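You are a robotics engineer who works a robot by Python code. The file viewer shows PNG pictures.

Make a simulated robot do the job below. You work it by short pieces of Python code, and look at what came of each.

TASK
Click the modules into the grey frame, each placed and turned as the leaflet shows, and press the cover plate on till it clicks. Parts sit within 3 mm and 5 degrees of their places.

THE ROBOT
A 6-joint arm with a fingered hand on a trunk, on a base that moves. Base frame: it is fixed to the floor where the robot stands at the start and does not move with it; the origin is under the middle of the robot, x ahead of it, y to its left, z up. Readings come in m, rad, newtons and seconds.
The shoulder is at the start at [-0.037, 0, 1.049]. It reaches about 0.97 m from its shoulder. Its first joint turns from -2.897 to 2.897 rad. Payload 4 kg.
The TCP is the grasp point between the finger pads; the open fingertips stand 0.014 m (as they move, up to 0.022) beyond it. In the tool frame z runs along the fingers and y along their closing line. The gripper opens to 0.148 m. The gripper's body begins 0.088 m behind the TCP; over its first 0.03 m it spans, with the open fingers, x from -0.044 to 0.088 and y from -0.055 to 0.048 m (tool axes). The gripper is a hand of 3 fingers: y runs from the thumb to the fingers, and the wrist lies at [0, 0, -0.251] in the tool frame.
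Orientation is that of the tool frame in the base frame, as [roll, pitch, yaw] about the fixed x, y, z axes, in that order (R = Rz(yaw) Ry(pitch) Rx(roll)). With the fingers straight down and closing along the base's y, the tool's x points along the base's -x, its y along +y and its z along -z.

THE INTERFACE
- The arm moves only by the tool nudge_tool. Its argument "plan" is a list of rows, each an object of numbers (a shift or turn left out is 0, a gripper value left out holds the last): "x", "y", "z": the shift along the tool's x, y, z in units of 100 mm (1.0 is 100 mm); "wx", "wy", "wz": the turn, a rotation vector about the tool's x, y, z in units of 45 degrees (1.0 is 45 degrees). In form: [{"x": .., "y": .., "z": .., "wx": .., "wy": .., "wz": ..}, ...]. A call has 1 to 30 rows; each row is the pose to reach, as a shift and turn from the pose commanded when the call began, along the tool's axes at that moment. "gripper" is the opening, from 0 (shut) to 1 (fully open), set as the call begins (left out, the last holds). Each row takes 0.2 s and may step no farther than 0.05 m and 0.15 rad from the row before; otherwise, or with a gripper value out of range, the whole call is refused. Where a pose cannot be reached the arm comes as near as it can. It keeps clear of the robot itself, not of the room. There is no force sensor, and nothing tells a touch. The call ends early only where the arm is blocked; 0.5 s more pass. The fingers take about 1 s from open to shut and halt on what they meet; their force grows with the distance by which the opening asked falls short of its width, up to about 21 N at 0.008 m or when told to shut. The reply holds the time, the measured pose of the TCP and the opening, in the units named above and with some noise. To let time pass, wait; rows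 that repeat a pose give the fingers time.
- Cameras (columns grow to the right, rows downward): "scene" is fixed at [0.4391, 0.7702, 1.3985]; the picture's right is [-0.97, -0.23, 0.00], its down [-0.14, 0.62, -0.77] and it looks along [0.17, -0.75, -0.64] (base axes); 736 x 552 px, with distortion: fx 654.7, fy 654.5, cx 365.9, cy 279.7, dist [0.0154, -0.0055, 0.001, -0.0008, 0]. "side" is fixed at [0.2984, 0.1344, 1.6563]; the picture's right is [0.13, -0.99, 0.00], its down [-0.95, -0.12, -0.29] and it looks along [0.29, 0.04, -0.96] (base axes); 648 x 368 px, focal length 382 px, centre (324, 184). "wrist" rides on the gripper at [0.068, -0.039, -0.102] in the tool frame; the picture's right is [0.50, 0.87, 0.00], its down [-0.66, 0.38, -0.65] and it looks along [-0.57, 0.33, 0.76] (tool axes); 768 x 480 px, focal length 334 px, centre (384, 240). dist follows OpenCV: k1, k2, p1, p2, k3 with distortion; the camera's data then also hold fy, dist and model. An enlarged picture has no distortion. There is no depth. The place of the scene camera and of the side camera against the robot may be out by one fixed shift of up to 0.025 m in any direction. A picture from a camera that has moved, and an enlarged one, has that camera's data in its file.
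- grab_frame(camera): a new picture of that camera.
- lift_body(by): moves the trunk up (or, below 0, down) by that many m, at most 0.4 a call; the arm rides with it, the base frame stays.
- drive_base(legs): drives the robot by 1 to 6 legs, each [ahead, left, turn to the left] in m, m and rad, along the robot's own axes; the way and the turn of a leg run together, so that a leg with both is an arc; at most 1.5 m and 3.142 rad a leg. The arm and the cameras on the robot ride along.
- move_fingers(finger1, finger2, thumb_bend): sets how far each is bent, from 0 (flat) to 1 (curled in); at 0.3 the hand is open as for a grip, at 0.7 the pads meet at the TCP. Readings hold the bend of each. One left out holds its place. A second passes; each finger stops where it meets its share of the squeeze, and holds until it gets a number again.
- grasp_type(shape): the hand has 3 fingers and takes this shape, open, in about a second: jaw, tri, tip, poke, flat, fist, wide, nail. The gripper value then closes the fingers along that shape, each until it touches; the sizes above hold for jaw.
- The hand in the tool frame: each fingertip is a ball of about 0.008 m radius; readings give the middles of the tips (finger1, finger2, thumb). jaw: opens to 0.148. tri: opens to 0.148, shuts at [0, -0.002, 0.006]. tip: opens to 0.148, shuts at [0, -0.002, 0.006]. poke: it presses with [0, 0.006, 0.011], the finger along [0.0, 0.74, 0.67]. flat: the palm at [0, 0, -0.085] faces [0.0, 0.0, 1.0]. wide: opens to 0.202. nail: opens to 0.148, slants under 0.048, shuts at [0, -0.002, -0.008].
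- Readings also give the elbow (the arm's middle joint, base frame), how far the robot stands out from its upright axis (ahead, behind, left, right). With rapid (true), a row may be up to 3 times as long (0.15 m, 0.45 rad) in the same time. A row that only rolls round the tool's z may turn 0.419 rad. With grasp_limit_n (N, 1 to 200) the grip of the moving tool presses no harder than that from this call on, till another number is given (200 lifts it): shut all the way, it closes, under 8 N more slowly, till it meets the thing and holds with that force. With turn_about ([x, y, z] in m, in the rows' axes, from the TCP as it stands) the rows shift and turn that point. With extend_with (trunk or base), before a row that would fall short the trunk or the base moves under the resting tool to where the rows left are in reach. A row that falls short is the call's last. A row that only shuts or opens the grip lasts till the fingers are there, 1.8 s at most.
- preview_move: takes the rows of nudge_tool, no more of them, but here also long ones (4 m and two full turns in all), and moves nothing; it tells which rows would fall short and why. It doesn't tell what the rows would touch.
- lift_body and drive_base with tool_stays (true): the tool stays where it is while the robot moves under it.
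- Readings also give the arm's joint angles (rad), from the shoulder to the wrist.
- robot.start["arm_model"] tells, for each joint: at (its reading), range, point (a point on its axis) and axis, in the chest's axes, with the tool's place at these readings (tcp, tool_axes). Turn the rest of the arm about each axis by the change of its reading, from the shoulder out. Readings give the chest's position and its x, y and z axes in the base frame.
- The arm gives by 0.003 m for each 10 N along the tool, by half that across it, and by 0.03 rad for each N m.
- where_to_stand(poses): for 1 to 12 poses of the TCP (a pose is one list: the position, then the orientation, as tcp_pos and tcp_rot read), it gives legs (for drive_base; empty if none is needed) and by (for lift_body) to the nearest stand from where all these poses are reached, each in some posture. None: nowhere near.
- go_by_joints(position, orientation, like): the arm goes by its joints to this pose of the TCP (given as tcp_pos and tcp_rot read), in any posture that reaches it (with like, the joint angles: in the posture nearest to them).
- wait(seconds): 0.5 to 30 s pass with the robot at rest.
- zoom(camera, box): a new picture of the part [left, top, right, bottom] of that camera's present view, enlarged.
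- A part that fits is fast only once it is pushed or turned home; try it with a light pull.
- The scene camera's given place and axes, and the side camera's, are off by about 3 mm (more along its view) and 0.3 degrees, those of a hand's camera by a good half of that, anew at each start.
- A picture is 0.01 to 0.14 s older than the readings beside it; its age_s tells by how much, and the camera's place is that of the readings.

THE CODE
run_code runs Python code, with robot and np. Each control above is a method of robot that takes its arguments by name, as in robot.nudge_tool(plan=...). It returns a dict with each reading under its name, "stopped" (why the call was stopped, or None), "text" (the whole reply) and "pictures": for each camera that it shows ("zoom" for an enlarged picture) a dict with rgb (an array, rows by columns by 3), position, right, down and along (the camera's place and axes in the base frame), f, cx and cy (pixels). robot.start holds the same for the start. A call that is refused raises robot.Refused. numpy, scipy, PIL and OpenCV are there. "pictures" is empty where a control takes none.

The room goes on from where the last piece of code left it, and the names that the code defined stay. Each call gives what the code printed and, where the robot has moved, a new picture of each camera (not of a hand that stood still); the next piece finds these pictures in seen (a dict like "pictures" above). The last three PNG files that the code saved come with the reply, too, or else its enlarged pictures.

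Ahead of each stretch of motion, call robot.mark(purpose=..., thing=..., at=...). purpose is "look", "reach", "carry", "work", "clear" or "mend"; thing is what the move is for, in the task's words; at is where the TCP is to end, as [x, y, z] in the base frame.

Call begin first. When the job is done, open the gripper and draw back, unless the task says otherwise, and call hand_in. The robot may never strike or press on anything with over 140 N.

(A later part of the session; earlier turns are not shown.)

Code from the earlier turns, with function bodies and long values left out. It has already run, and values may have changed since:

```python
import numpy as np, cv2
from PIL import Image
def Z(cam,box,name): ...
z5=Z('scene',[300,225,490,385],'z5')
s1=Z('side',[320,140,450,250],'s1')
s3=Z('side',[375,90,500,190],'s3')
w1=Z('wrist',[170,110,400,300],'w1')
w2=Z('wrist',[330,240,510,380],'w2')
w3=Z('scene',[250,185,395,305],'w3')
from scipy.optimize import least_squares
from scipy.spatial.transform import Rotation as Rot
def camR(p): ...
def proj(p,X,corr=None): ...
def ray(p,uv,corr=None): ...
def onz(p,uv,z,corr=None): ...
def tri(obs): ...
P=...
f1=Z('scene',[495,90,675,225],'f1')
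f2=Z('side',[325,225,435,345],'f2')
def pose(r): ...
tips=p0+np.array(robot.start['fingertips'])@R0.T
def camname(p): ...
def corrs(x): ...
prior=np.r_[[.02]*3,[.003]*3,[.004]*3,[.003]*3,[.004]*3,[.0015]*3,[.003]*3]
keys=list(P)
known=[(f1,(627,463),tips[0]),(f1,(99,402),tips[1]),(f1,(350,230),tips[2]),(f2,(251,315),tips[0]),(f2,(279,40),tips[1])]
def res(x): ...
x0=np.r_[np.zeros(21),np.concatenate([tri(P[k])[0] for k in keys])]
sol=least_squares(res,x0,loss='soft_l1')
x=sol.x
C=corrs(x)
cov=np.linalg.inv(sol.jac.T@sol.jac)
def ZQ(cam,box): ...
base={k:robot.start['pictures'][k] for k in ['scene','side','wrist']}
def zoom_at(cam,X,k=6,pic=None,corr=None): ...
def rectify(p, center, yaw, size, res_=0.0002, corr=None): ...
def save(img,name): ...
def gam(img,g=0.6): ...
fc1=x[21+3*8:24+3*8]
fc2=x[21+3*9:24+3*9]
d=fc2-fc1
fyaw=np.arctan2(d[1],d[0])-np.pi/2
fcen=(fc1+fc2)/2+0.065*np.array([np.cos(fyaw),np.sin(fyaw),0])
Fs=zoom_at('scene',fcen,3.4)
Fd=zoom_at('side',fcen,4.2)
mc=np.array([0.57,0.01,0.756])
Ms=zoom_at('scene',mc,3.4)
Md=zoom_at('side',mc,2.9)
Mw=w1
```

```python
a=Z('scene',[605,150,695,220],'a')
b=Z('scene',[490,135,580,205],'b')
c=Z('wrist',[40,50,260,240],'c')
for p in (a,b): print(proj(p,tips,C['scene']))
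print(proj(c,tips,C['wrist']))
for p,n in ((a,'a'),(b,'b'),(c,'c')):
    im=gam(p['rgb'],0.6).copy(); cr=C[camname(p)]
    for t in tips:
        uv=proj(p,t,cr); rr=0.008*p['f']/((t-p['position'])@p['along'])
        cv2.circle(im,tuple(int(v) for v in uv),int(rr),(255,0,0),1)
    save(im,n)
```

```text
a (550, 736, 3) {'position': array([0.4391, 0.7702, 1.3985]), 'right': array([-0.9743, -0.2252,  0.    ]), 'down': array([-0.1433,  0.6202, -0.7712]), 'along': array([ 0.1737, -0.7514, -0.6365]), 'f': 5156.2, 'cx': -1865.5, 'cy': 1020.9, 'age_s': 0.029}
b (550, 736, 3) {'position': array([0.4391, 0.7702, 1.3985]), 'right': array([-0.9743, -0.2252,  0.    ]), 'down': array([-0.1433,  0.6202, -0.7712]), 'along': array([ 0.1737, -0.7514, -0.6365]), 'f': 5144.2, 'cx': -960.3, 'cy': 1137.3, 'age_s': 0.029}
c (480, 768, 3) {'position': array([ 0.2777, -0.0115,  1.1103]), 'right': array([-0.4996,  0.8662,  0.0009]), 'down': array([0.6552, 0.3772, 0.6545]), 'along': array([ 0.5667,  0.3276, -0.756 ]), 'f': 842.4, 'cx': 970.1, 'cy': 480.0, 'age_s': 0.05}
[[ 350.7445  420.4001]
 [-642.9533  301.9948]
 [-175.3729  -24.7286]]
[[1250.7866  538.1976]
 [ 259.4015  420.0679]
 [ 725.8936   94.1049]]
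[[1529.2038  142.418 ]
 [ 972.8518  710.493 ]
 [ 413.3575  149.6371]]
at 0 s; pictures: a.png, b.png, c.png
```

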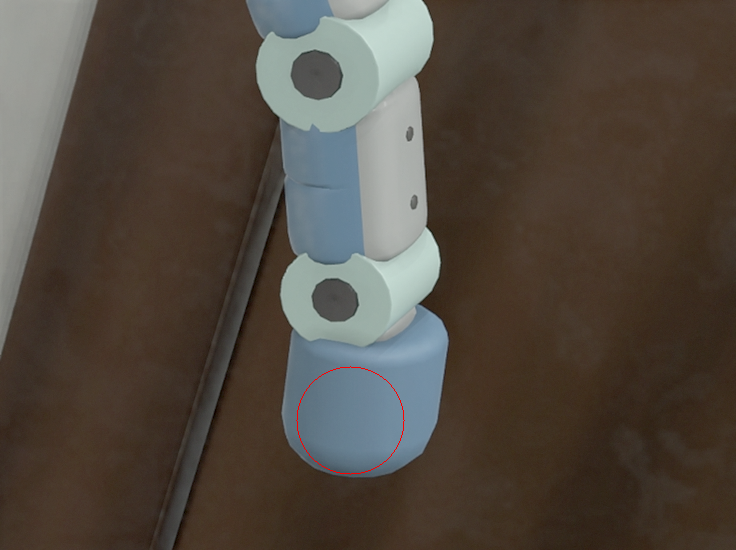

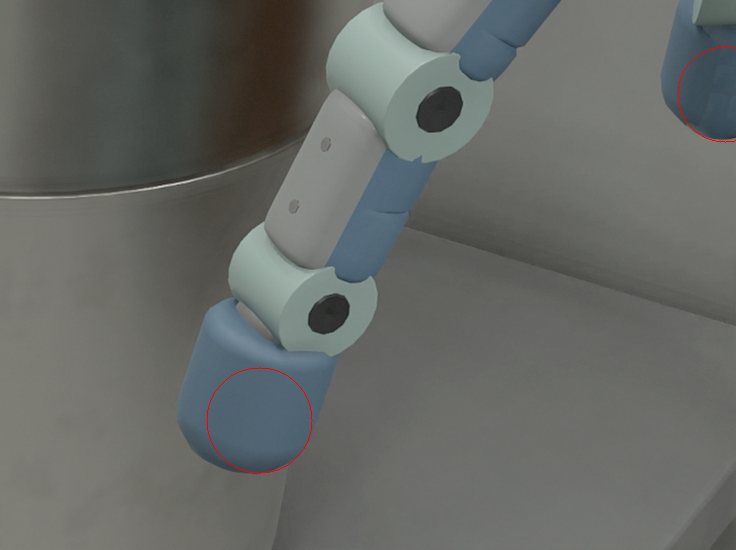

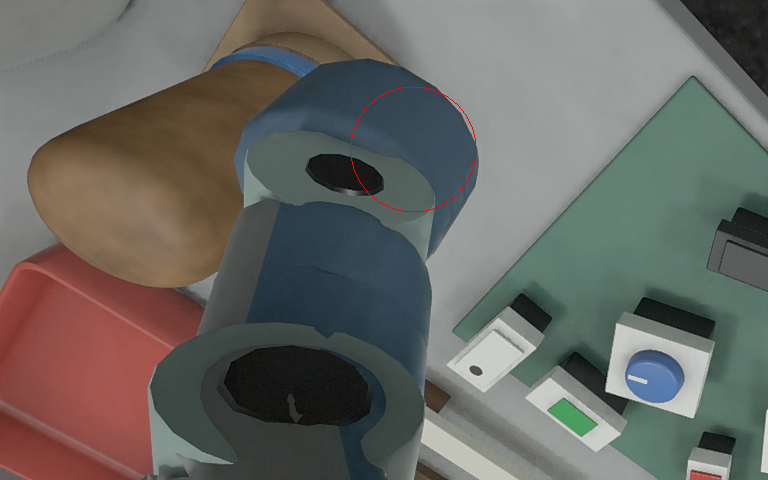

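```python
from scipy.ndimage import map_coordinates, gaussian_filter
def Rz(a): return Rot.from_euler('z',a).as_matrix()
def box_edges(lo,hi,top=True,vert=True,bot=True):
    (x0,y0,z0),(x1,y1,z1)=lo,hi; E=[]
    cs=[(x0,y0),(x1,y0),(x1,y1),(x0,y1)]
    for i in range(4):
        a,b=cs[i],cs[(i+1)%4]
        if top:E.append([(*a,z1),(*b,z1)])
        if bot:E.append([(*a,z0),(*b,z0)])
        if vert:E.append([(*a,z0),(*a,z1)])
    return E
def occluded(c,X,boxes):
    occ=np.zeros(len(X),bool)
    for (T,R,lo,hi) in boxes:
        o=(c-T)@R; d=(X-T)@R-o
        with np.errstate(divide='ignore',invalid='ignore'):
            t1=(np.array(lo)+5e-5-o)/d; t2=(np.array(hi)-5e-5-o)/d
        tn=np.minimum(t1,t2).max(1); tf=np.maximum(t1,t2).min(1)
        occ|=(tn<tf)&(tn<1)&(tf>0)
    return occ
def prep(p):
    if 'g' not in p: p['g']=gaussian_filter((p['rgb']/255.)**0.7,(0.8,0.8,0))
    return p['g']
def find_edges(p,uv,n,k,thr=0.008):
    g=prep(p); s=np.arange(-k-1,k+1.01,0.5); t=np.stack([-n[:,1],n[:,0]],1)
    prof=0
    for o in (-1.5,0,1.5):
        q=uv[:,None]+s[None,:,None]*n[:,None]+o*t[:,None]-0.5
        prof=prof+np.stack([map_coordinates(g[...,ch],[q[...,1],q[...,0]],order=1,mode='nearest') for ch in range(3)],-1)/3
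    d=np.linalg.norm(prof[:,2:]-prof[:,:-2],axis=-1)/np.sqrt(3); ss=s[1:-1]
    i=(d*np.exp(-0.5*(ss/(1.0*k))**2)).argmax(1); ok=(i>0)&(i<len(ss)-1); i=np.clip(i,1,len(ss)-2); ar=np.arange(len(uv))
    a,b,c=d[ar,i-1],d[ar,i],d[ar,i+1]
    off=ss[i]+0.5*np.clip(0.5*(a-c)/(a-2*b+c-1e-12),-1,1)
    H,W=g.shape[:2]
    ok&=(b>thr)&(b>=a)&(b>=c)&(uv[:,0]>k+2)&(uv[:,0]<W-k-2)&(uv[:,1]>k+2)&(uv[:,1]<H-k-2)
    return off,ok
def edgefit(model,x0,pics,corrf,priorf=None,ks=(6,3,2),step=0.002,verbose=True,occf=None):
    # model(x)->(edges Nx2x3, boxes)
    x=np.array(x0,float)
    for k in ks:
        E,B=model(x); E=np.array(E); idx=[];tt=[]
        for i,e in enumerate(E):
            L=np.linalg.norm(e[1]-e[0]); m=max(2,int(min(L/step,25)))
            t=np.linspace(min(0.3,0.0015/L),1-min(0.3,0.0015/L),m); idx+=[i]*m; tt+=list(t)
        idx=np.array(idx);tt=np.array(tt)[:,None]
        X=E[idx,0]*(1-tt)+E[idx,1]*tt; D=E[idx,1]-E[idx,0]; D/=np.linalg.norm(D,axis=1)[:,None]
        obs=[]
        for p in pics:
            cr=corrf(x,p); c=np.array(p['position'])+cr[:3]
            front=(X-c)@np.array(p['along'])>0.02
            uv=proj(p,X,cr); H,W=p['rgb'].shape[:2]
            v=front&(uv[:,0]>0)&(uv[:,0]<W)&(uv[:,1]>0)&(uv[:,1]<H)
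            v[v]=~occluded(c,X[v],B)
            if occf is not None: v[v]=~occf(p,c,X[v])
            if v.sum()==0: continue
            uv=uv[v]; t=proj(p,X[v]+1e-4*D[v],cr)-uv; t/=np.linalg.norm(t,axis=1)[:,None]; n=np.stack([t[:,1],-t[:,0]],1)
            off,ok=find_edges(p,uv,n,k)
            w=np.where(v)[0][ok]
            obs.append((p,w,(uv+off[:,None]*n)[ok],n[ok]))
        def rs(x):
            E=np.array(model(x)[0]); X=E[idx,0]*(1-tt)+E[idx,1]*tt
            r=[((proj(p,X[w],corrf(x,p))-q)*n).sum(1) for p,w,q,n in obs]
            if priorf is not None: r.append(priorf(x))
            return np.concatenate(r)
        npri=len(priorf(x)) if priorf is not None else 0
        def loss(z):
            f=0.5; rho=np.stack([f*np.log1p(z/f),1/(1+z/f),-1/f/(1+z/f)**2])
            if npri: rho[0,-npri:]=z[-npri:];rho[1,-npri:]=1;rho[2,-npri:]=0
            rho[2]=0
            return rho
        s=least_squares(rs,x,loss=loss,x_scale=1e-3,max_nfev=25); x=s.x
        r=rs(x); r=r[:len(r)-npri]
        if verbose: print('k',k,'n',len(r),'med',np.median(abs(r)).round(3))
    return x,obs
def draw(p,E,B,cr,g=0.7,sc=1):
    im=gam(p['rgb'],g).copy()
    if sc!=1: im=cv2.resize(im,None,fx=sc,fy=sc,interpolation=cv2.INTER_CUBIC)
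    c=np.array(p['position'])+cr[:3]
    for e in np.array(E):
        t=np.linspace(0,1,max(3,int(np.linalg.norm(e[1]-e[0])/0.0015)))[:,None]; X=e[0]*(1-t)+e[1]*t
        X=X[(X-c)@np.array(p['along'])>0.02]
        X=X[~occluded(c,X,B)]
        for u in proj(p,X,cr)*sc:
            if 0<=u[0]<im.shape[1] and 0<=u[1]<im.shape[0]: cv2.circle(im,(int(u[0]),int(u[1])),1 if sc>1 else 0,(255,0,255),-1)
    return im
def px2w(u,v): return np.array([mc[0]+(520-v)*0.00025, mc[1]-(u-600)*0.00025])
mods0={'wA':(160.5,564,179,0),'wB':(1056,444,155.7,0),'red':(578,301,192.9,0),'blk':(665,888,-84.5,0),'dim':(763,569,-82.9,1),'sA':(429,535,106.9,1),'sB':(352,201,52.5,1),'grn':(882,376,65.8,0),'gry':(311,772,51.8,0)}
names=list(mods0); wide={k:v[3] for k,v in mods0.items()}
# dims: L,Wn,hh,l,wn,H
def module(T,R,w,dm):
    L,Wn,hh,l,wn,H=dm; W=Wn+0.022*w; ww=wn+0.022*w
    b1=((-L/2,-W/2,-hh),(L/2,W/2,0)); b2=((-l/2,-ww/2,-H),(l/2,ww/2,-hh))
    E=np.array(box_edges(*b1)+box_edges(*b2,top=False))
    return list(E@R.T+T),[(T,R,*b1),(T,R,*b2)]
def frame(T,R,fd):
    a,b,ro,pl,rw=fd  # half depth, half width, row offset, pocket length, row half width
    E=box_edges((-a,-b,-0.03),(a,b,0),bot=False)
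    E=[e if e[0][2]==0 else [(e[0][0],e[0][1],-0.02),e[1]] for e in E]
    for s in (1,-1):
        E+=box_edges((s*ro-pl/2,-rw,-1),(s*ro+pl/2,rw,0),vert=False,bot=False)
    E=np.array(E)
    return list(E@R.T+T),[(T,R,(-a,-b,-0.03),(a,b,0))]
def mA(x):
    E=[];B=[]
    for i,k in enumerate(names):
        q=x[37+3*i:40+3*i]; e,b=module(np.array([q[0],q[1],x[21]]),Rz(q[2]),wide[k],x[22:28]); E+=e;B+=b
    e,b=frame(x[28:31],Rz(x[31]),x[32:37]); return E+e,B+b
xa=np.r_[x[:21],0.7557,[0.045,0.0214,0.012,0.037,0.0185,0.034],fcen+[-0.0005,0.0008,0],fyaw,[0.064,0.088,0.035,0.0386,0.065],np.concatenate([np.r_[px2w(v[0],v[1]),np.radians(v[2])] for v in mods0.values()])]
pics0=[Ms,Md,w1,Fs,Fd,w2]
for X in ([0.62,0.05,0.745],[0.53,0.10,0.745],[0.58,-0.07,0.745],[0.50,0.0,0.745]): pics0.append(zoom_at('scene',X,6))
for X in ([0.61,0.05,0.745],[0.53,0.06,0.745],[0.58,-0.06,0.745]): pics0.append(zoom_at('side',X,6))
for X in ([0.61,0.05,0.745],[0.53,0.09,0.745],[0.58,-0.07,0.745],[0.50,0.0,0.745]): pics0.append(zoom_at('wrist',X,4))
cf=lambda x,p: corrs(x)[camname(p)]
def pf(x):
    Cc=corrs(x)
    return np.concatenate([x[:21]/prior*1.0]+[(proj(p,X,Cc[camname(p)])-uv)/8 for p,uv,X in known])
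xa,obs=edgefit(mA,xa,pics0,cf,pf,ks=(7,4,2.5))
print(xa[:21].reshape(-1,3)); print('top',xa[21],'dims',xa[22:28]*1000,'frame',xa[28:31],np.degrees(xa[31]),xa[32:37]*1000)
for i,k in enumerate(names): print(k,xa[37+3*i:39+3*i],np.degrees(xa[39+3*i]).round(2))
E,B=mA(xa)
save(draw(Ms,E,B,cf(xa,Ms),sc=1.5),'a'); save(draw(w1,E,B,cf(xa,w1),sc=1.5),'b'); save(draw(Fs,E,B,cf(xa,Fs),sc=1.5),'c')
```

```text
k 7 n 13741 med 0.236
k 4 n 13516 med 0.188
k 2.5 n 12753 med 0.157
[[ 0.0059 -0.0135  0.0038]
 [ 0.     -0.0028  0.0023]
 [-0.0038 -0.002   0.002 ]
 [ 0.0001  0.0025 -0.0022]
 [-0.006   0.0039  0.0012]
 [-0.0018 -0.0002  0.0002]
 [-0.0003  0.     -0.0004]]
top 0.7578466258283921 dims [44.4621 20.9657 11.3451 36.9865 18.2071 30.7922] frame [0.6793 0.2994 0.7718] -21.347741704365742 [63.3333 87.102  34.7141 38.6505 64.5394]
wA [0.5583 0.1204] 178.72
wB [ 0.588  -0.1029] 156.6
red [0.6229 0.0167] 193.2
blk [ 0.4774 -0.0055] -84.4
dim [ 0.5568 -0.0297] -82.91
sA [0.5651 0.0536] 106.59
sB [0.6481 0.073 ] 52.25
grn [ 0.6048 -0.0593] 66.08
gry [0.5061 0.0828] 51.74
at 0 s; pictures: a.png, b.png, c.png
```

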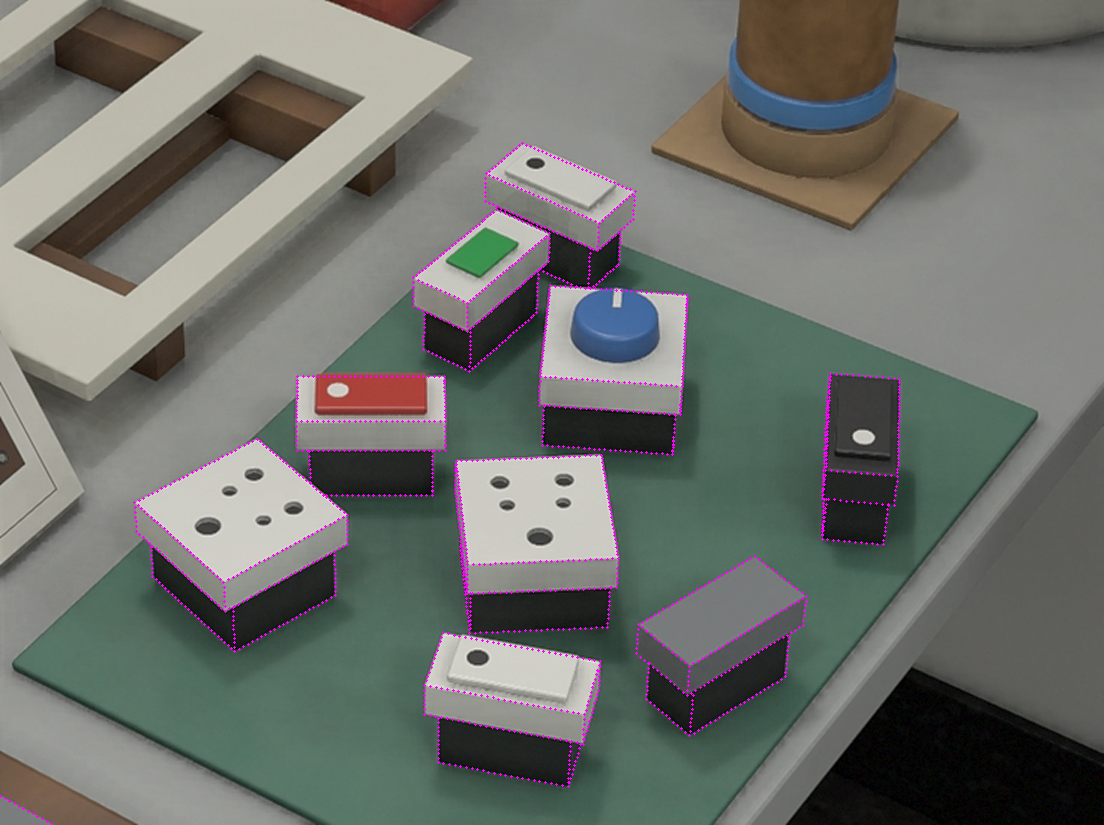

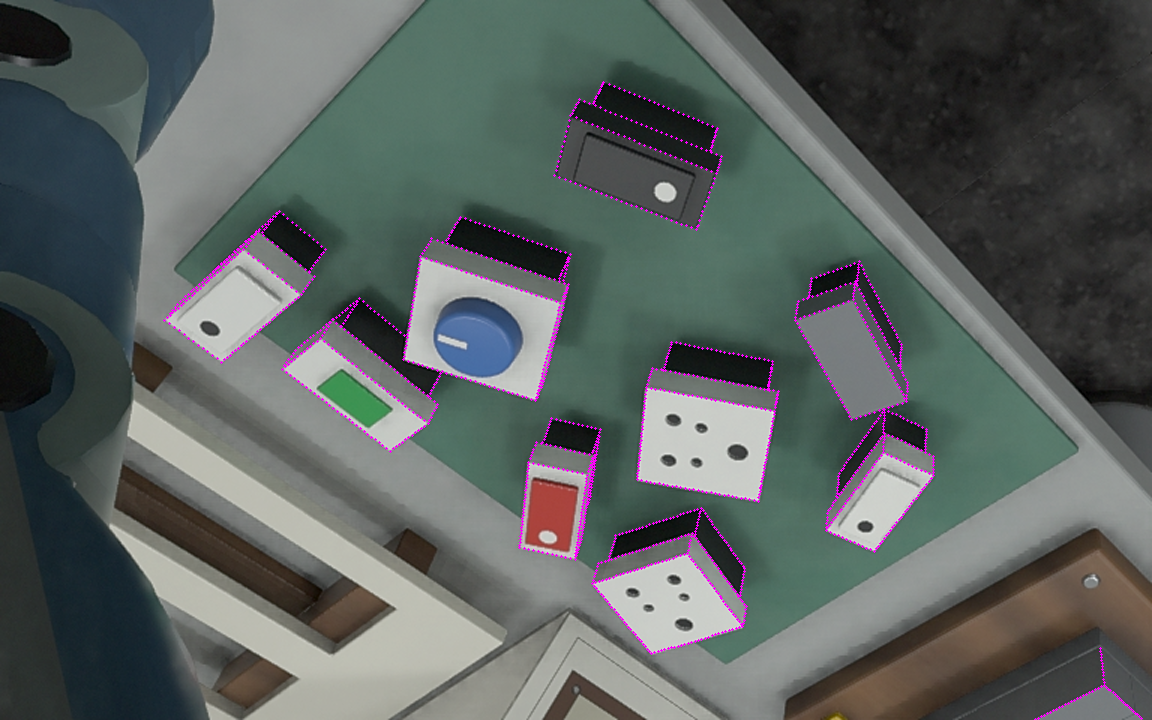

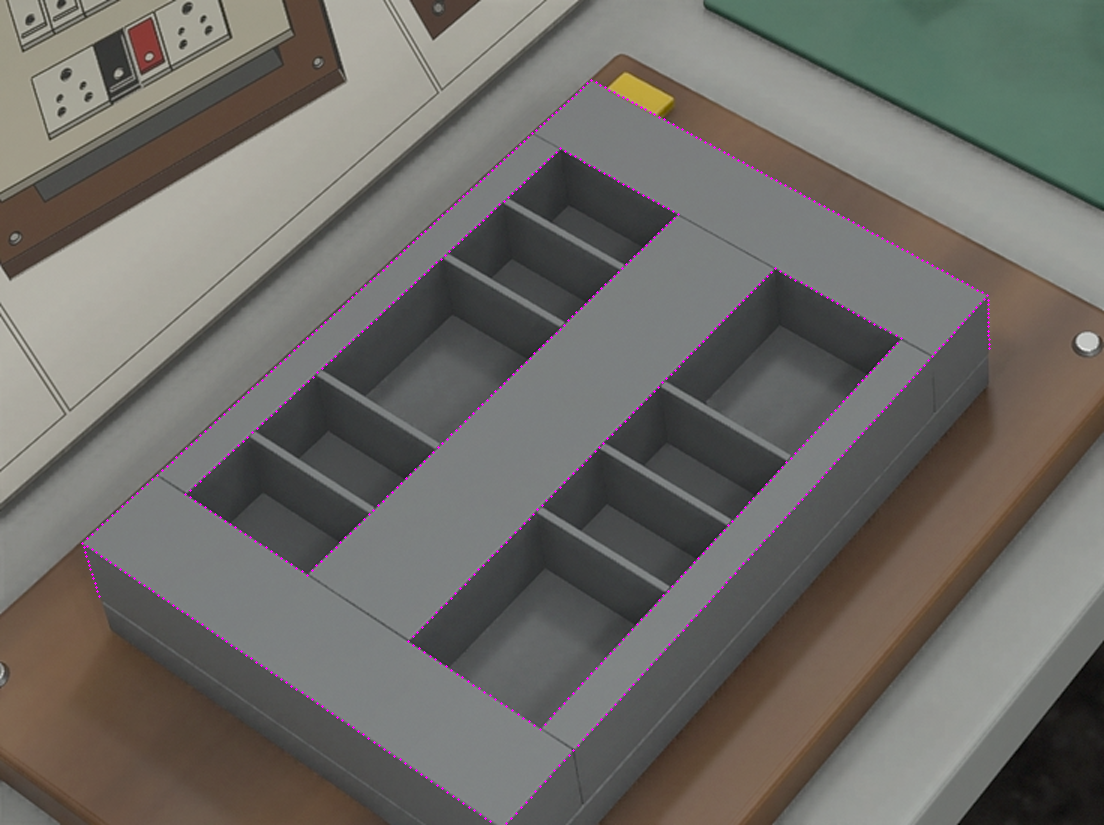

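```python
C=corrs(xa)
Q={'cvNL':[(w3,(282,482)),(s3,(131,198))],'cvNR':[(w3,(630,186)),(s3,(414,336))],'cvFR':[(w3,(324,66)),(s3,(497,160))],
'win1NL':[(w3,(318,401)),(s3,(194,202))],'win1NR':[(w3,(534,221)),(s3,(368,289))],'win2FR':[(w3,(296,125)),(s3,(434,154))],
'leafBR':[(base['scene'],(302,313)),(base['side'],(374,147))],'leafTR':[(base['scene'],(209,133)),(base['side'],(423,41))],'leafBL':[(base['scene'],(75,507)),(base['side'],(243,78))],
'pestle':[(base['scene'],(451,180)),(base['side'],(484,220))],'potknob':[(base['scene'],(496,44)),(base['side'],(619,234))],
'tabR':[(base['scene'],(591,180)),(base['side'],(590,361))],'tabFR':[(base['scene'],(404,124)),(base['side'],(643,193))],
'matNR':[(z5,(700,243)),(w1,(345,-80))],'matFL':[(z5,(4,413)),(s1,(198,17))]}
for k,o in Q.items():
    X,e=tri([(p,uv,C[camname(p)]) for p,uv in o]); print(k,X,np.array(e)); Q[k]=X
cvc=(Q['cvNL']+Q['cvFR'])/2; print(cvc)
Cs=zoom_at('scene',cvc,4); Cd=zoom_at('side',cvc,4)
save(gam(rectify(Cs,cvc,fyaw,(0.26,0.2),0.00025)),'a'); save(gam(rectify(Cd,cvc,fyaw,(0.26,0.2),0.00025)),'b')
Cw=Z('wrist',[140,190,300,330],'c')
```

```text
cvNL [0.7103 0.0223 0.7506] [0.0003 0.0003]
cvNR [ 0.6334 -0.1756  0.7511] [0.0006 0.0006]
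cvFR [ 0.7713 -0.2297  0.7517] [0.0005 0.0005]
win1NL [ 0.7114 -0.0211  0.752 ] [0.0006 0.0006]
win1NR [ 0.6632 -0.1435  0.752 ] [0.0002 0.0002]
win2FR [ 0.7698 -0.1857  0.752 ] [0.0007 0.0007]
leafBR [0.7074 0.0477 0.7265] [0.0004 0.0004]
leafTR [ 0.845  -0.0099  0.9854] [0.001 0.001]
leafBL [0.8595 0.427  0.7345] [0.0024 0.0024]
pestle [ 0.5176 -0.1932  0.8481] [0.0005 0.0005]
potknob [ 0.4778 -0.3491  1.0215] [0.0005 0.0005]
tabR [ 0.2573 -0.4841  0.716 ] [0.0004 0.0004]
tabFR [ 0.6751 -0.6453  0.7168] [0.0005 0.0005]
matNR [ 0.4269 -0.0665  0.7218] [0.0011 0.0011]
matFL [0.7046 0.1178 0.7256] [0.0002 0.0002]
[ 0.7408 -0.1037  0.7512]
c (480, 768, 3) {'position': array([ 0.2777, -0.0115,  1.1103]), 'right': array([-0.4996,  0.8662,  0.0009]), 'down': array([0.6552, 0.3772, 0.6545]), 'along': array([ 0.5667,  0.3276, -0.756 ]), 'f': 1143.3, 'cx': 946.3, 'cy': 171.4, 'age_s': 0.05}
at 0 s; pictures: a.png, b.png, c.png
```

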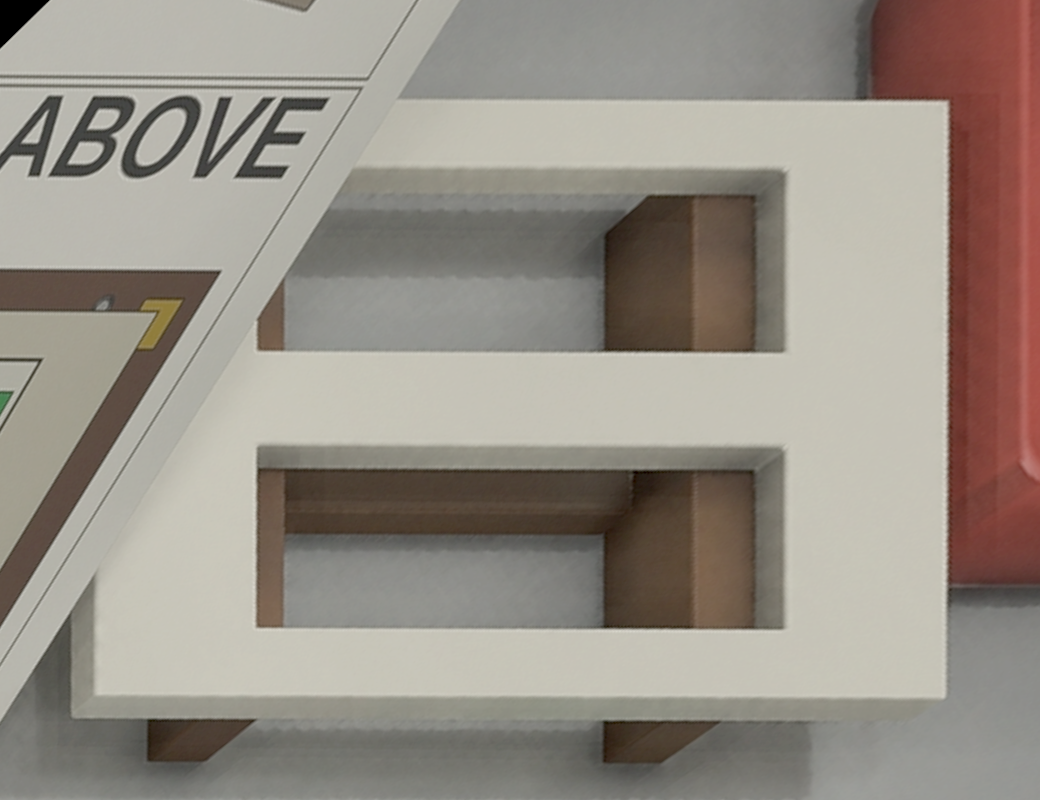

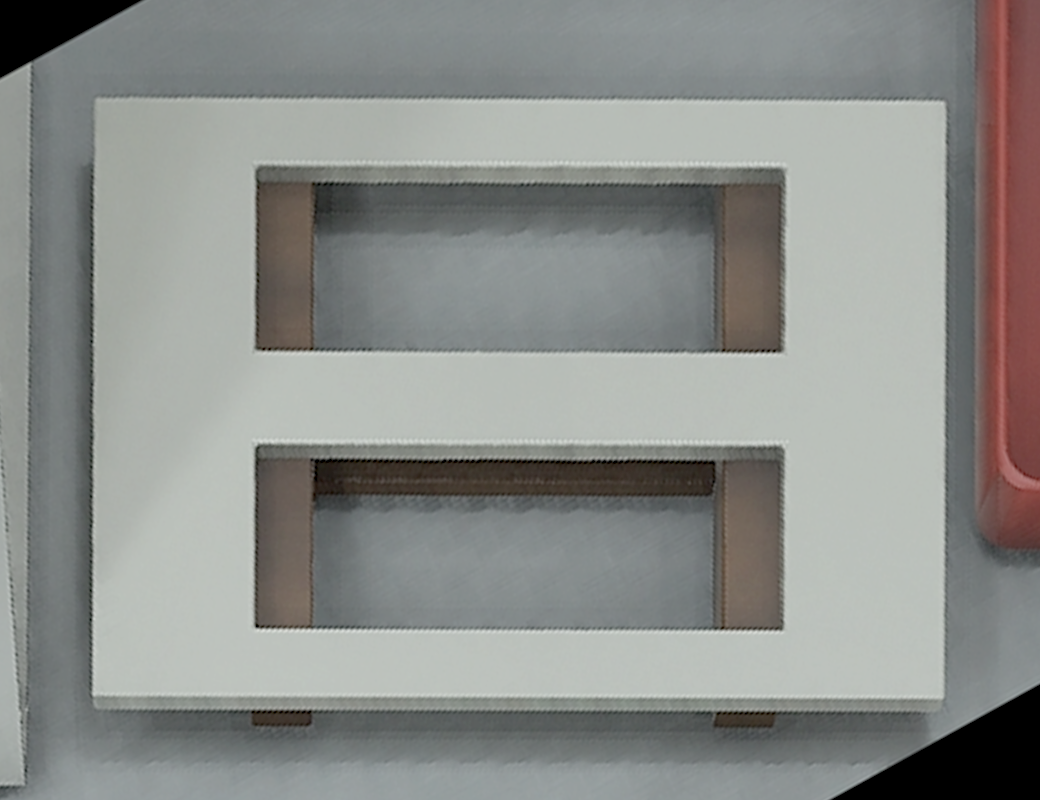

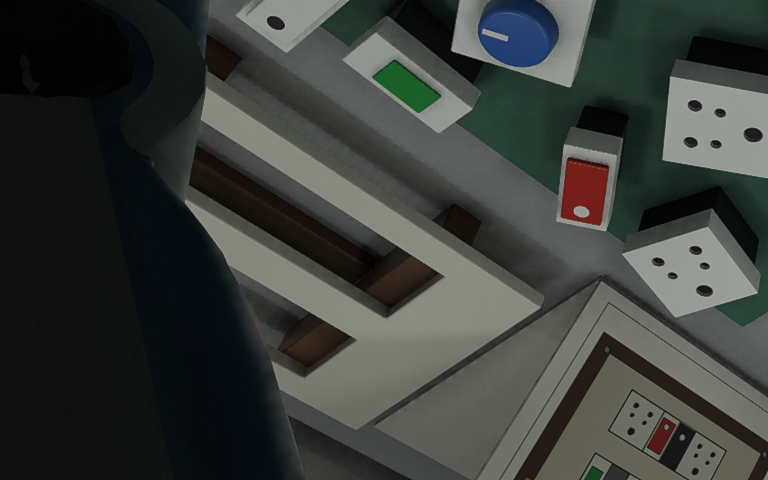

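```python
a=Z('scene',[540,380,736,552],'a')
b=Z('side',[270,290,470,368],'b')
U=np.array([np.cos(xa[31]),np.sin(xa[31]),0]); V=np.array([-U[1],U[0],0])
def Rdown(psi):
    # tool y (thumb -> fingers) points along base yaw psi, tool z down
    y=np.array([np.cos(psi),np.sin(psi),0]); z=np.array([0,0,-1.]); return np.stack([np.cross(y,z),y,z],1)
def eul(R): return list(Rot.from_matrix(R).as_euler('xyz'))
fyaw=xa[31]; FC=xa[28:31].copy()
poses=[list(FC+0.035*U+0.055*V+[0,0,0.03])+eul(Rdown(fyaw)),list(FC+0.035*U+0.055*V+[0,0,0.09])+eul(Rdown(fyaw)),list(cvc-0.03*U+[0,0,0.01])+eul(Rdown(fyaw+np.pi)),list(cvc-0.03*U+[0,0,0.1])+eul(Rdown(fyaw+np.pi)),[0.477,0,0.765]+eul(Rdown(0))]
r=robot.where_to_stand(poses=[[float(v) for v in q] for q in poses]); print(r)
X,e=tri([(base['scene'],(642,465),C['scene']),(base['side'],(325,362),C['side'])]); print(X,e)
print(robot.start['text'])
```

```text
a (550, 736, 3) {'position': array([0.4391, 0.7702, 1.3985]), 'right': array([-0.9743, -0.2252,  0.    ]), 'down': array([-0.1433,  0.6202, -0.7712]), 'along': array([ 0.1737, -0.7514, -0.6365]), 'f': 2101.3, 'cx': -470.9, 'cy': -320.2, 'age_s': 0.029}
b (368, 648, 3) {'position': array([0.2984, 0.1344, 1.6563]), 'right': array([ 0.1301, -0.9915,  0.    ]), 'down': array([-0.949 , -0.1245, -0.2898]), 'along': array([ 0.2873,  0.0377, -0.9571]), 'f': 1237.4, 'cx': 175.0, 'cy': -228.2, 'age_s': 0.021}
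{'stopped': None, 'text': 'legs: [[0.225, 0.15, 0.0]]\nby: 0.0', 'legs': [[0.225, 0.15, 0.0]], 'by': 0.0, 'pictures': {}}
[0.1663 0.1029 0.5812] [np.float64(0.008381795452129217), np.float64(0.008381795452129233)]
time_s: 0.0
tcp_pos: [0.3442, 0.0275, 1.0076]
tcp_rot: [-3.141, 0.001, -3.141]
grip_width: 0.1478
shape: jaw
bend: [0.3, 0.3, 0.3]
fingertips: [[0.0709, 0.0404, 0.0061], [-0.0711, 0.041, 0.0056], [-0.0004, -0.082, 0.0063]]
joint angles: [-0.08, -0.084, 0.0, 2.059, -0.017, 0.986, -1.482]
elbow: [0.0362, -0.0014, 1.4174]
trunk travel left (down, up): [-0.2, 0.117]
robot x, y, heading: [-0.0004, -0.0031, -0.005]
stands out: [0.427, 0.309, 0.348, 0.26]
chest position: [-0.0663, -0.0006, 1.0534]
chest axes: [[0.9839, 0.0, -0.1789], [0.0, 1.0, 0.0], [0.1789, 0.0, 0.9839]]
at 0 s; pictures: scene, wrist, side, a.png, b.png
```

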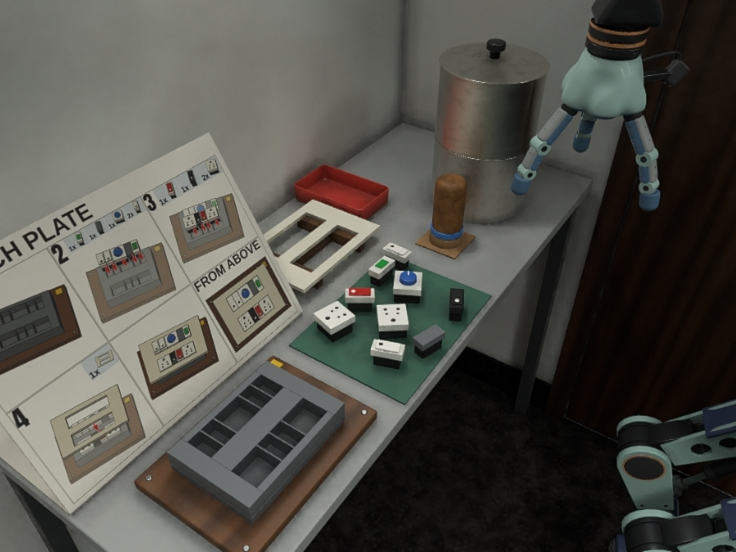

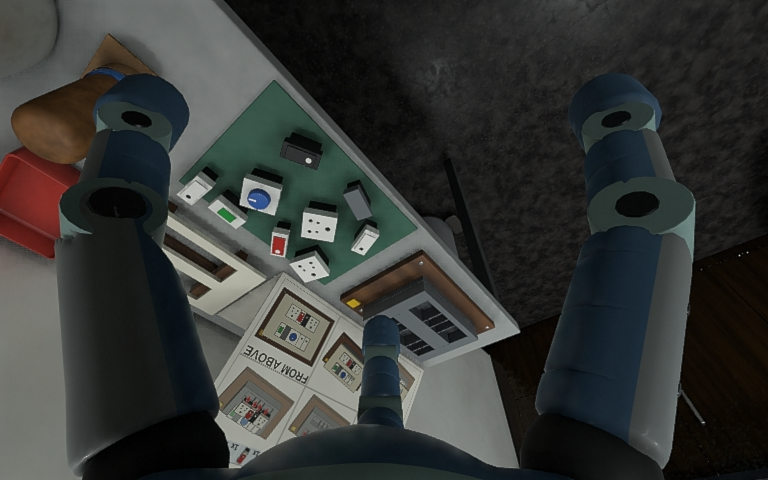

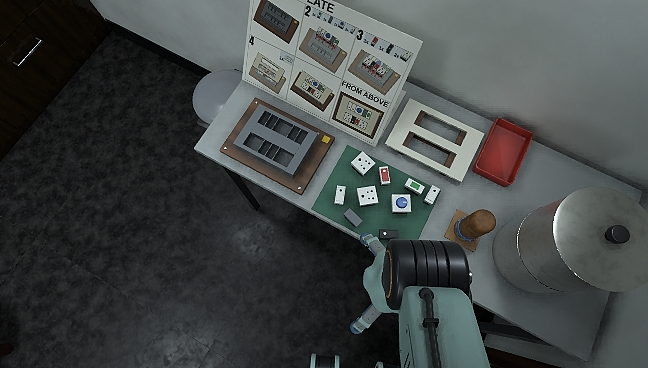

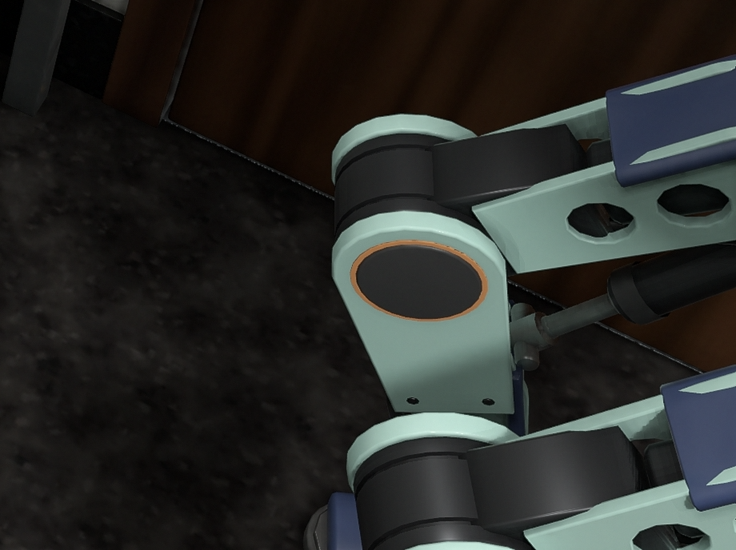

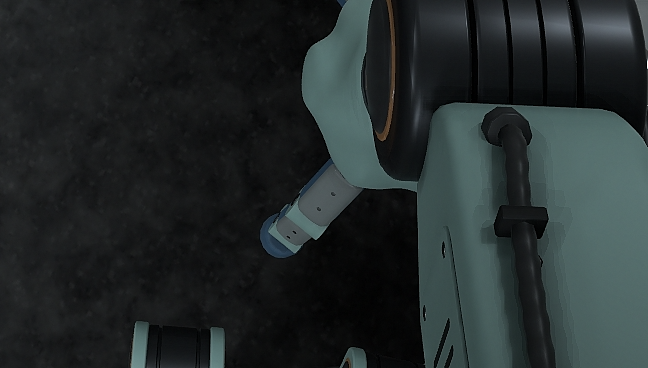

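```python
for uv_s,uv_d in [((419,280),(352,365))]:
    print(tri([(a,uv_s,C['scene']),(b,uv_d,C['side'])]))
for z in (0.45,0.5,0.55,0.6):
    print(z,onz(a,(334,255),z,C['scene']),onz(a,(348,470),z,C['scene']),onz(b,(178,324),z,C['side']),onz(b,(355,348),z,C['side']))
M={k:xa[37+3*i:40+3*i].copy() for i,k in enumerate(names)}
ZT=xa[21]
def dist_rect(p,k):
    q=Rz(-M[k][2])[:2,:2]@(p-M[k][:2]); h=np.array([0.0225,0.0107+0.011*wide[k]])
    d=np.abs(q)-h; return np.linalg.norm(np.maximum(d,0))+min(d.max(),0)
def grip_geom(k,opt):
    # opt: tool y relative to module up, in quarter turns
    psi=M[k][2]+opt*np.pi/2
    off=0.006 if wide[k] else 0.0085
    r0=0.039 if wide[k] else 0.027
    y=np.array([np.cos(psi),np.sin(psi)]); tcp=M[k][:2]-off*y
    F=[tcp+(r0+0.0035)*np.array([np.cos(psi+t),np.sin(psi+t)]) for t in (np.pi/3,-np.pi/3,np.pi)]
    return psi,tcp,F
wrap=lambda a:(a+np.pi)%(2*np.pi)-np.pi
for k in names:
    for opt in ((0,1,2,3) if wide[k] else (0,2)):
        psi,tcp,F=grip_geom(k,opt)
        s=''
        for j in names:
            if j==k: continue
            d=min(dist_rect(f,j) for f in F)-0.0115
            if d<0.008: s+=f' {j}:{d*1000:.1f}'
        print(k,opt,'pick psi %.0f place psi %.0f'%(np.degrees(wrap(psi)),np.degrees(wrap(fyaw+opt*np.pi/2))),s)
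```

```text
(array([ 0.1229, -0.0578,  0.3805]), [np.float64(0.016186054042488136), np.float64(0.016186054042488133)])
0.45 [ 0.1731 -0.0053  0.45  ] [0.1744 0.1235 0.45  ] [0.1602 0.1055 0.45  ] [ 0.1616 -0.0537  0.45  ]
0.5 [0.1873 0.0345 0.5   ] [0.1886 0.1565 0.5   ] [0.1662 0.1063 0.5   ] [ 0.1675 -0.0463  0.5   ]
0.55 [0.2016 0.0742 0.55  ] [0.2027 0.1895 0.55  ] [0.1721 0.107  0.55  ] [ 0.1734 -0.039   0.55  ]
0.6 [0.2158 0.114  0.6   ] [0.2169 0.2225 0.6   ] [0.1781 0.1078 0.6   ] [ 0.1793 -0.0317  0.6   ]
wA 0 pick psi 179 place psi -21 
wA 2 pick psi -1 place psi 159  sA:4.8 gry:4.6
wB 0 pick psi 157 place psi -21  grn:-13.7
wB 2 pick psi -23 place psi 159  grn:-13.3
red 0 pick psi -167 place psi -21  sA:6.6 sB:7.3
red 2 pick psi 13 place psi 159  dim:4.1 sB:4.1
blk 0 pick psi -84 place psi -21 
blk 2 pick psi 96 place psi 159 
dim 0 pick psi -83 place psi -21  sA:-4.1 grn:-5.8
dim 1 pick psi 7 place psi 69  grn:1.6
dim 2 pick psi 97 place psi 159  wB:-0.6 red:4.9
dim 3 pick psi -173 place psi -111  grn:-0.8
sA 0 pick psi 107 place psi -21  dim:0.8
sA 1 pick psi -163 place psi 69  sB:-5.8 gry:3.4
sA 2 pick psi -73 place psi 159  wA:-1.7
sA 3 pick psi 17 place psi -111  wA:4.7 red:-3.2
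sB 0 pick psi 52 place psi -21  red:-3.7
sB 1 pick psi 142 place psi 69 
sB 2 pick psi -128 place psi 159 
sB 3 pick psi -38 place psi -111  red:-8.2
grn 0 pick psi 66 place psi -21  wB:-14.5 dim:-8.5
grn 2 pick psi -114 place psi 159  dim:-6.5
gry 0 pick psi 52 place psi -21  sA:-4.1
gry 2 pick psi -128 place psi 159  wA:-6.1 sA:5.3
at 0 s; pictures: none, as the robot has not moved
```

```python
robot.mark(purpose='reach',thing='white switch module',at=[0.567,0.120,0.767])
r=robot.drive_base(legs=[[0.213,0.265,-0.372]])
print(r['text'])
last=r
```

```text
time_s: 3.1
tcp_pos: [0.5901, 0.1232, 1.0083]
tcp_rot: [-3.14, 0.0, 2.769]
grip_width: 0.1478
shape: jaw
bend: [0.3, 0.3, 0.3]
fingertips: [[0.0709, 0.0404, 0.0061], [-0.0711, 0.041, 0.0056], [-0.0004, -0.082, 0.0063]]
joint angles: [-0.08, -0.084, 0.0, 2.059, -0.017, 0.986, -1.482]
elbow: [0.2963, 0.2105, 1.418]
trunk travel left (down, up): [-0.2, 0.117]
robot x, y, heading: [0.2536, 0.2206, -0.371]
stands out: [0.427, 0.309, 0.347, 0.26]
chest position: [0.1967, 0.248, 1.0544]
chest axes: [[0.9168, -0.3571, -0.1785], [0.3631, 0.9318, 0.0006], [0.1661, -0.0654, 0.9839]]
at 3 s; pictures: scene, wrist, side
```

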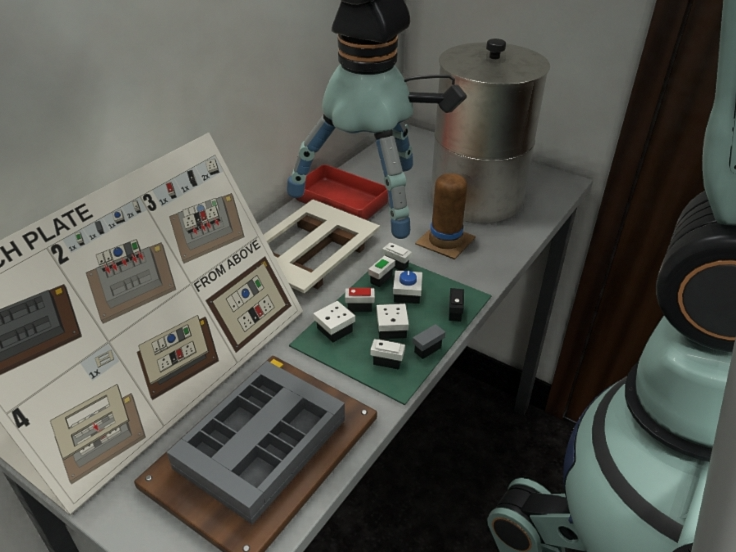

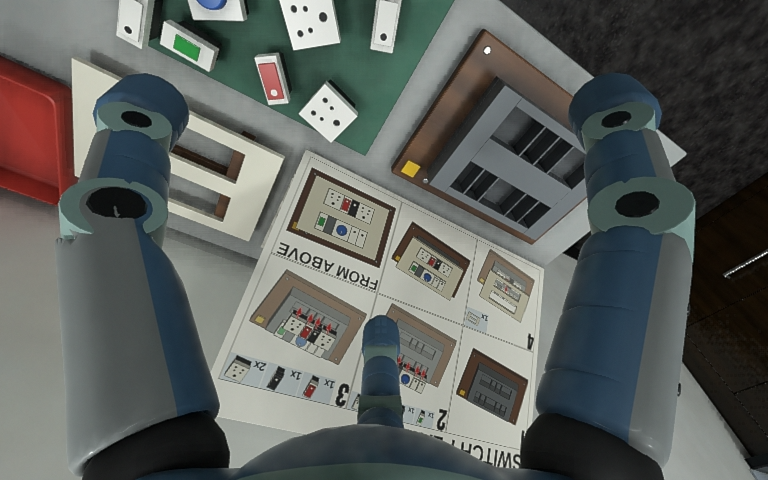

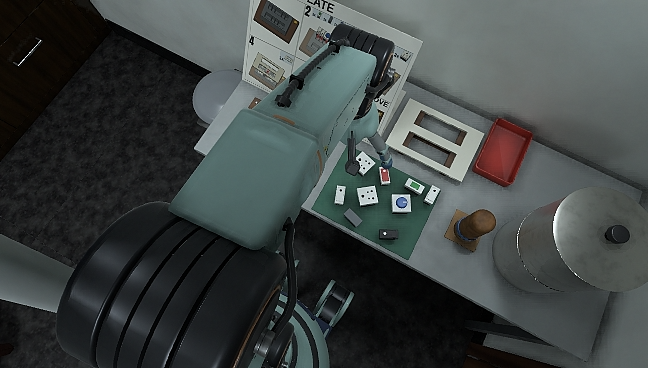

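```python
for p in pics0:
    if camname(p)=='wrist': p['st']=0
wp=seen['wrist']; print({k:v for k,v in wp.items() if k!='rgb'})
Z6=np.zeros(6)
st1=[zoom_at('wrist',X,k,pic=wp,corr=Z6) for X,k in (([0.64,0.05,0.745],4),([0.56,0.08,0.745],4),([0.59,-0.06,0.745],4),(FC,2.5))]
for p in st1: p['st']=1
sd=[zoom_at('side',[0.49,0.03,0.745],6)]
NB=len(xa)
def cf2(x,p):
    n=camname(p)
    if n!='wrist': return corrs(x)[n]
    s=x[NB+6*p['st']:NB+6*p['st']+6]
    return np.r_[x[15:18]@camR(p)+s[:3],x[18:21]+s[3:]]
def pf2(x):
    Cc=corrs(x)
    return np.concatenate([x[:21]/prior*3,(x[NB:].reshape(-1,6)/np.r_[[.0003]*3,[.0008]*3]).ravel()*3]+[(proj(p,X,Cc[camname(p)])-uv)/8 for p,uv,X in known])
xb=np.r_[xa,np.zeros(12)]; xb[15:18]=camR(w1)@xa[15:18]
picsB=pics0+st1+sd
xb,obs=edgefit(mA,xb,picsB,cf2,pf2,ks=(12,6,3,2),step=0.003)
def report(xb):
    print(xb[:21].reshape(-1,3)); print('top',xb[21],'dims',xb[22:28]*1000,'frame',xb[28:31],np.degrees(xb[31]),xb[32:37]*1000)
    for i,k in enumerate(names): print(k,xb[37+3*i:39+3*i],np.degrees(xb[39+3*i]).round(2))
    print(xb[NB:].reshape(-1,6))
report(xb)
E,B=mA(xb)
save(draw(st1[0],E,B,cf2(xb,st1[0])),'a'); save(draw(st1[3],E,B,cf2(xb,st1[3])),'b')
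```

```text
{'position': array([0.5133, 0.1121, 1.1088]), 'right': array([-0.1513,  0.9885, -0.0008]), 'down': array([0.748 , 0.115 , 0.6536]), 'along': array([ 0.6462,  0.0983, -0.7568]), 'f': 333.5, 'cx': 384.0, 'cy': 240.0, 'age_s': 0.031}
k 12 n 10383 med 0.256
k 6 n 10561 med 0.212
k 3 n 10100 med 0.177
k 2 n 9356 med 0.15
[[ 0.0084 -0.011   0.0043]
 [-0.0007 -0.0021  0.001 ]
 [-0.0044 -0.0023  0.002 ]
 [ 0.0009  0.0019 -0.0009]
 [-0.0032  0.0024  0.001 ]
 [ 0.     -0.0003 -0.0005]
 [-0.002   0.     -0.0012]]
top 0.7549094683586342 dims [44.6518 21.0964 11.4142 37.178  18.3939 30.9519] frame [0.6818 0.3003 0.7687] -21.347184452621477 [63.5597 87.4457 34.8221 38.7834 64.7904]
wA [0.5603 0.1206] 178.64
wB [ 0.5902 -0.1039] 156.61
red [0.6252 0.0164] 193.24
blk [ 0.4791 -0.0058] -84.39
dim [ 0.5588 -0.0302] -82.88
sA [0.5672 0.0535] 106.6
sB [0.6505 0.073 ] 52.25
grn [ 0.607 -0.06 ] 66.06
gry [0.5079 0.0829] 51.72
[[-0.     -0.     -0.0003 -0.0006 -0.0001  0.0001]
 [-0.      0.      0.0003  0.0004  0.0001 -0.0002]]
at 3 s; pictures: a.png, b.png
```

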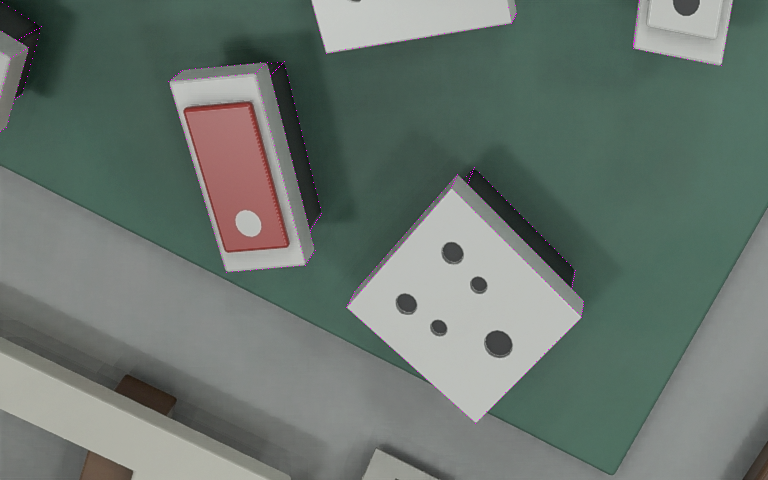

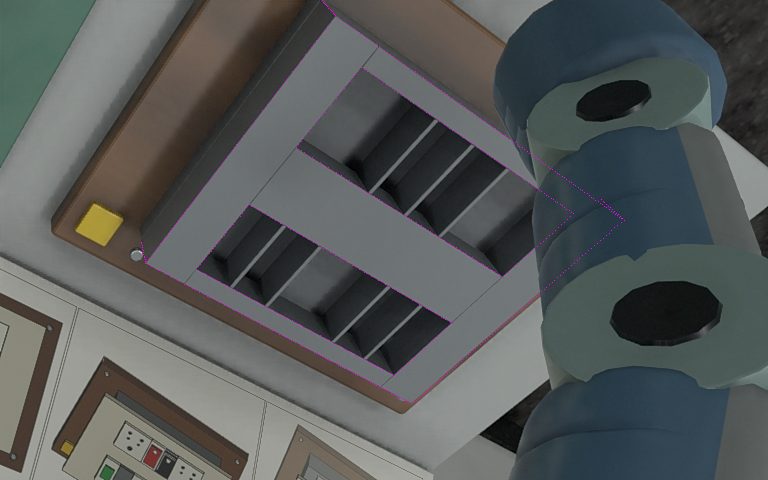

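```python
from scipy.interpolate import splprep, splev
def psi_of(R): return np.arctan2(R[1,1],R[0,1])
state={'cmd':None}
def mkrows(pc,Rc,poses):
    rows=[]
    for p,R in poses:
        d=Rc.T@(p-pc)/0.1; w=Rot.from_matrix(Rc.T@R).as_rotvec()/(np.pi/4)
        rows.append(dict(zip(('x','y','z','wx','wy','wz'),[round(float(v),5) for v in np.r_[d,w]])))
    return rows
def bez(P,t):
    P=[np.array(q,float) for q in P]
    while len(P)>1: P=[(1-t)*a+t*b for a,b in zip(P[:-1],P[1:])]
    return P[0]
def path(pc,Rc,ctrl,Rt,turn=None,v=0.035,w=0.14,tw=(0,1),nmin=2):
    # Bezier from pc through control points; turn: signed yaw change (may exceed pi); tw: part of the path in which the turn happens
    P=[pc]+list(ctrl)
    if turn is None: turn=wrap(psi_of(Rt)-psi_of(Rc))
    else:
        t0=wrap(psi_of(Rt)-psi_of(Rc)); turn=t0+2*np.pi*round((turn-t0)/(2*np.pi))
    rest=Rot.from_matrix((Rz(turn)@Rc).T@Rt).as_rotvec()
    ease=lambda s: 0.35*s+0.65*(3*s*s-2*s**3)
    for n in range(nmin,200):
        out=[];pp,ap=pc,0;ok=True
        for i in range(1,n+1):
            s=i/n; p=bez(P,ease(s)); q=ease(np.clip((s-tw[0])/(tw[1]-tw[0]),0,1))
            if np.linalg.norm(p-pp)>v or abs(q-ap)*np.hypot(turn,np.linalg.norm(rest))>w: ok=False;break
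            pp,ap=p,q; out.append((p,Rz(turn*q)@Rc@Rot.from_rotvec(rest*q).as_matrix()))
        if ok: return out
def brief(r):
    p,R=pose(r); print('t',r['time_s'],'stopped',r['stopped'],'tcp',p,'psi %.2f'%np.degrees(psi_of(R)),'zaxis',R[:2,2],'w',r['grip_width'],'\n tips',r['fingertips'],'bend',r['bend'],'q',r['joint angles'])
def run(pc,Rc,poses,**kw):
    global last
    rows=mkrows(pc,Rc,poses)
    r=robot.nudge_tool(plan=rows,**kw); last=r; state['cmd']=poses[-1]; brief(r)
    p,R=pose(r); print(' err mm',(p-poses[-1][0])*1000,'rot deg',np.degrees(Rot.from_matrix(R@poses[-1][1].T).as_rotvec()))
    return r
def update(xb):
    global M,ZT,FC,fyaw,U,V,DM,C
    M={k:xb[37+3*i:40+3*i].copy() for i,k in enumerate(names)}; ZT=xb[21]; FC=xb[28:31].copy(); fyaw=xb[31]
    U=np.array([np.cos(fyaw),np.sin(fyaw),0]); V=np.array([-U[1],U[0],0]); DM=xb[22:28].copy(); C=corrs(xb)
update(xb)
pc,Rc=pose(last)
psi,tcp,F=grip_geom('wA',0)
tgt=np.r_[tcp,ZT+0.045]
ps=path(pc,Rc,[tgt+[0,0,0.08],tgt],Rdown(psi),turn=-4.3,w=0.33); print(len(ps))
print(robot.preview_move(plan=mkrows(pc,Rc,ps))['text'])
robot.mark(purpose='reach',thing='white switch module',at=[float(v) for v in np.r_[tcp,ZT+0.007]])
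try:
    r=run(pc,Rc,ps,gripper=0.257)
except robot.Refused as e: print('refused',e)
```

```text
18
would fall short: row 13, 14, 15, 16, 17, 18 (row 13: joint 6 at its end (1 is at the shoulder); short by 0.003 m and 1.309 rad; another posture of the arm reaches the last pose; with extend_with the robot looks for a place from which the rows are in reach)
fingertips at the last pose, as now bent (base frame): [[0.527, 0.051, 0.793], [0.53, 0.193, 0.793], [0.651, 0.119, 0.793]]
refused row 2 steps farther than a row can; nothing moved
at 3 s; pictures: scene, wrist, side
```

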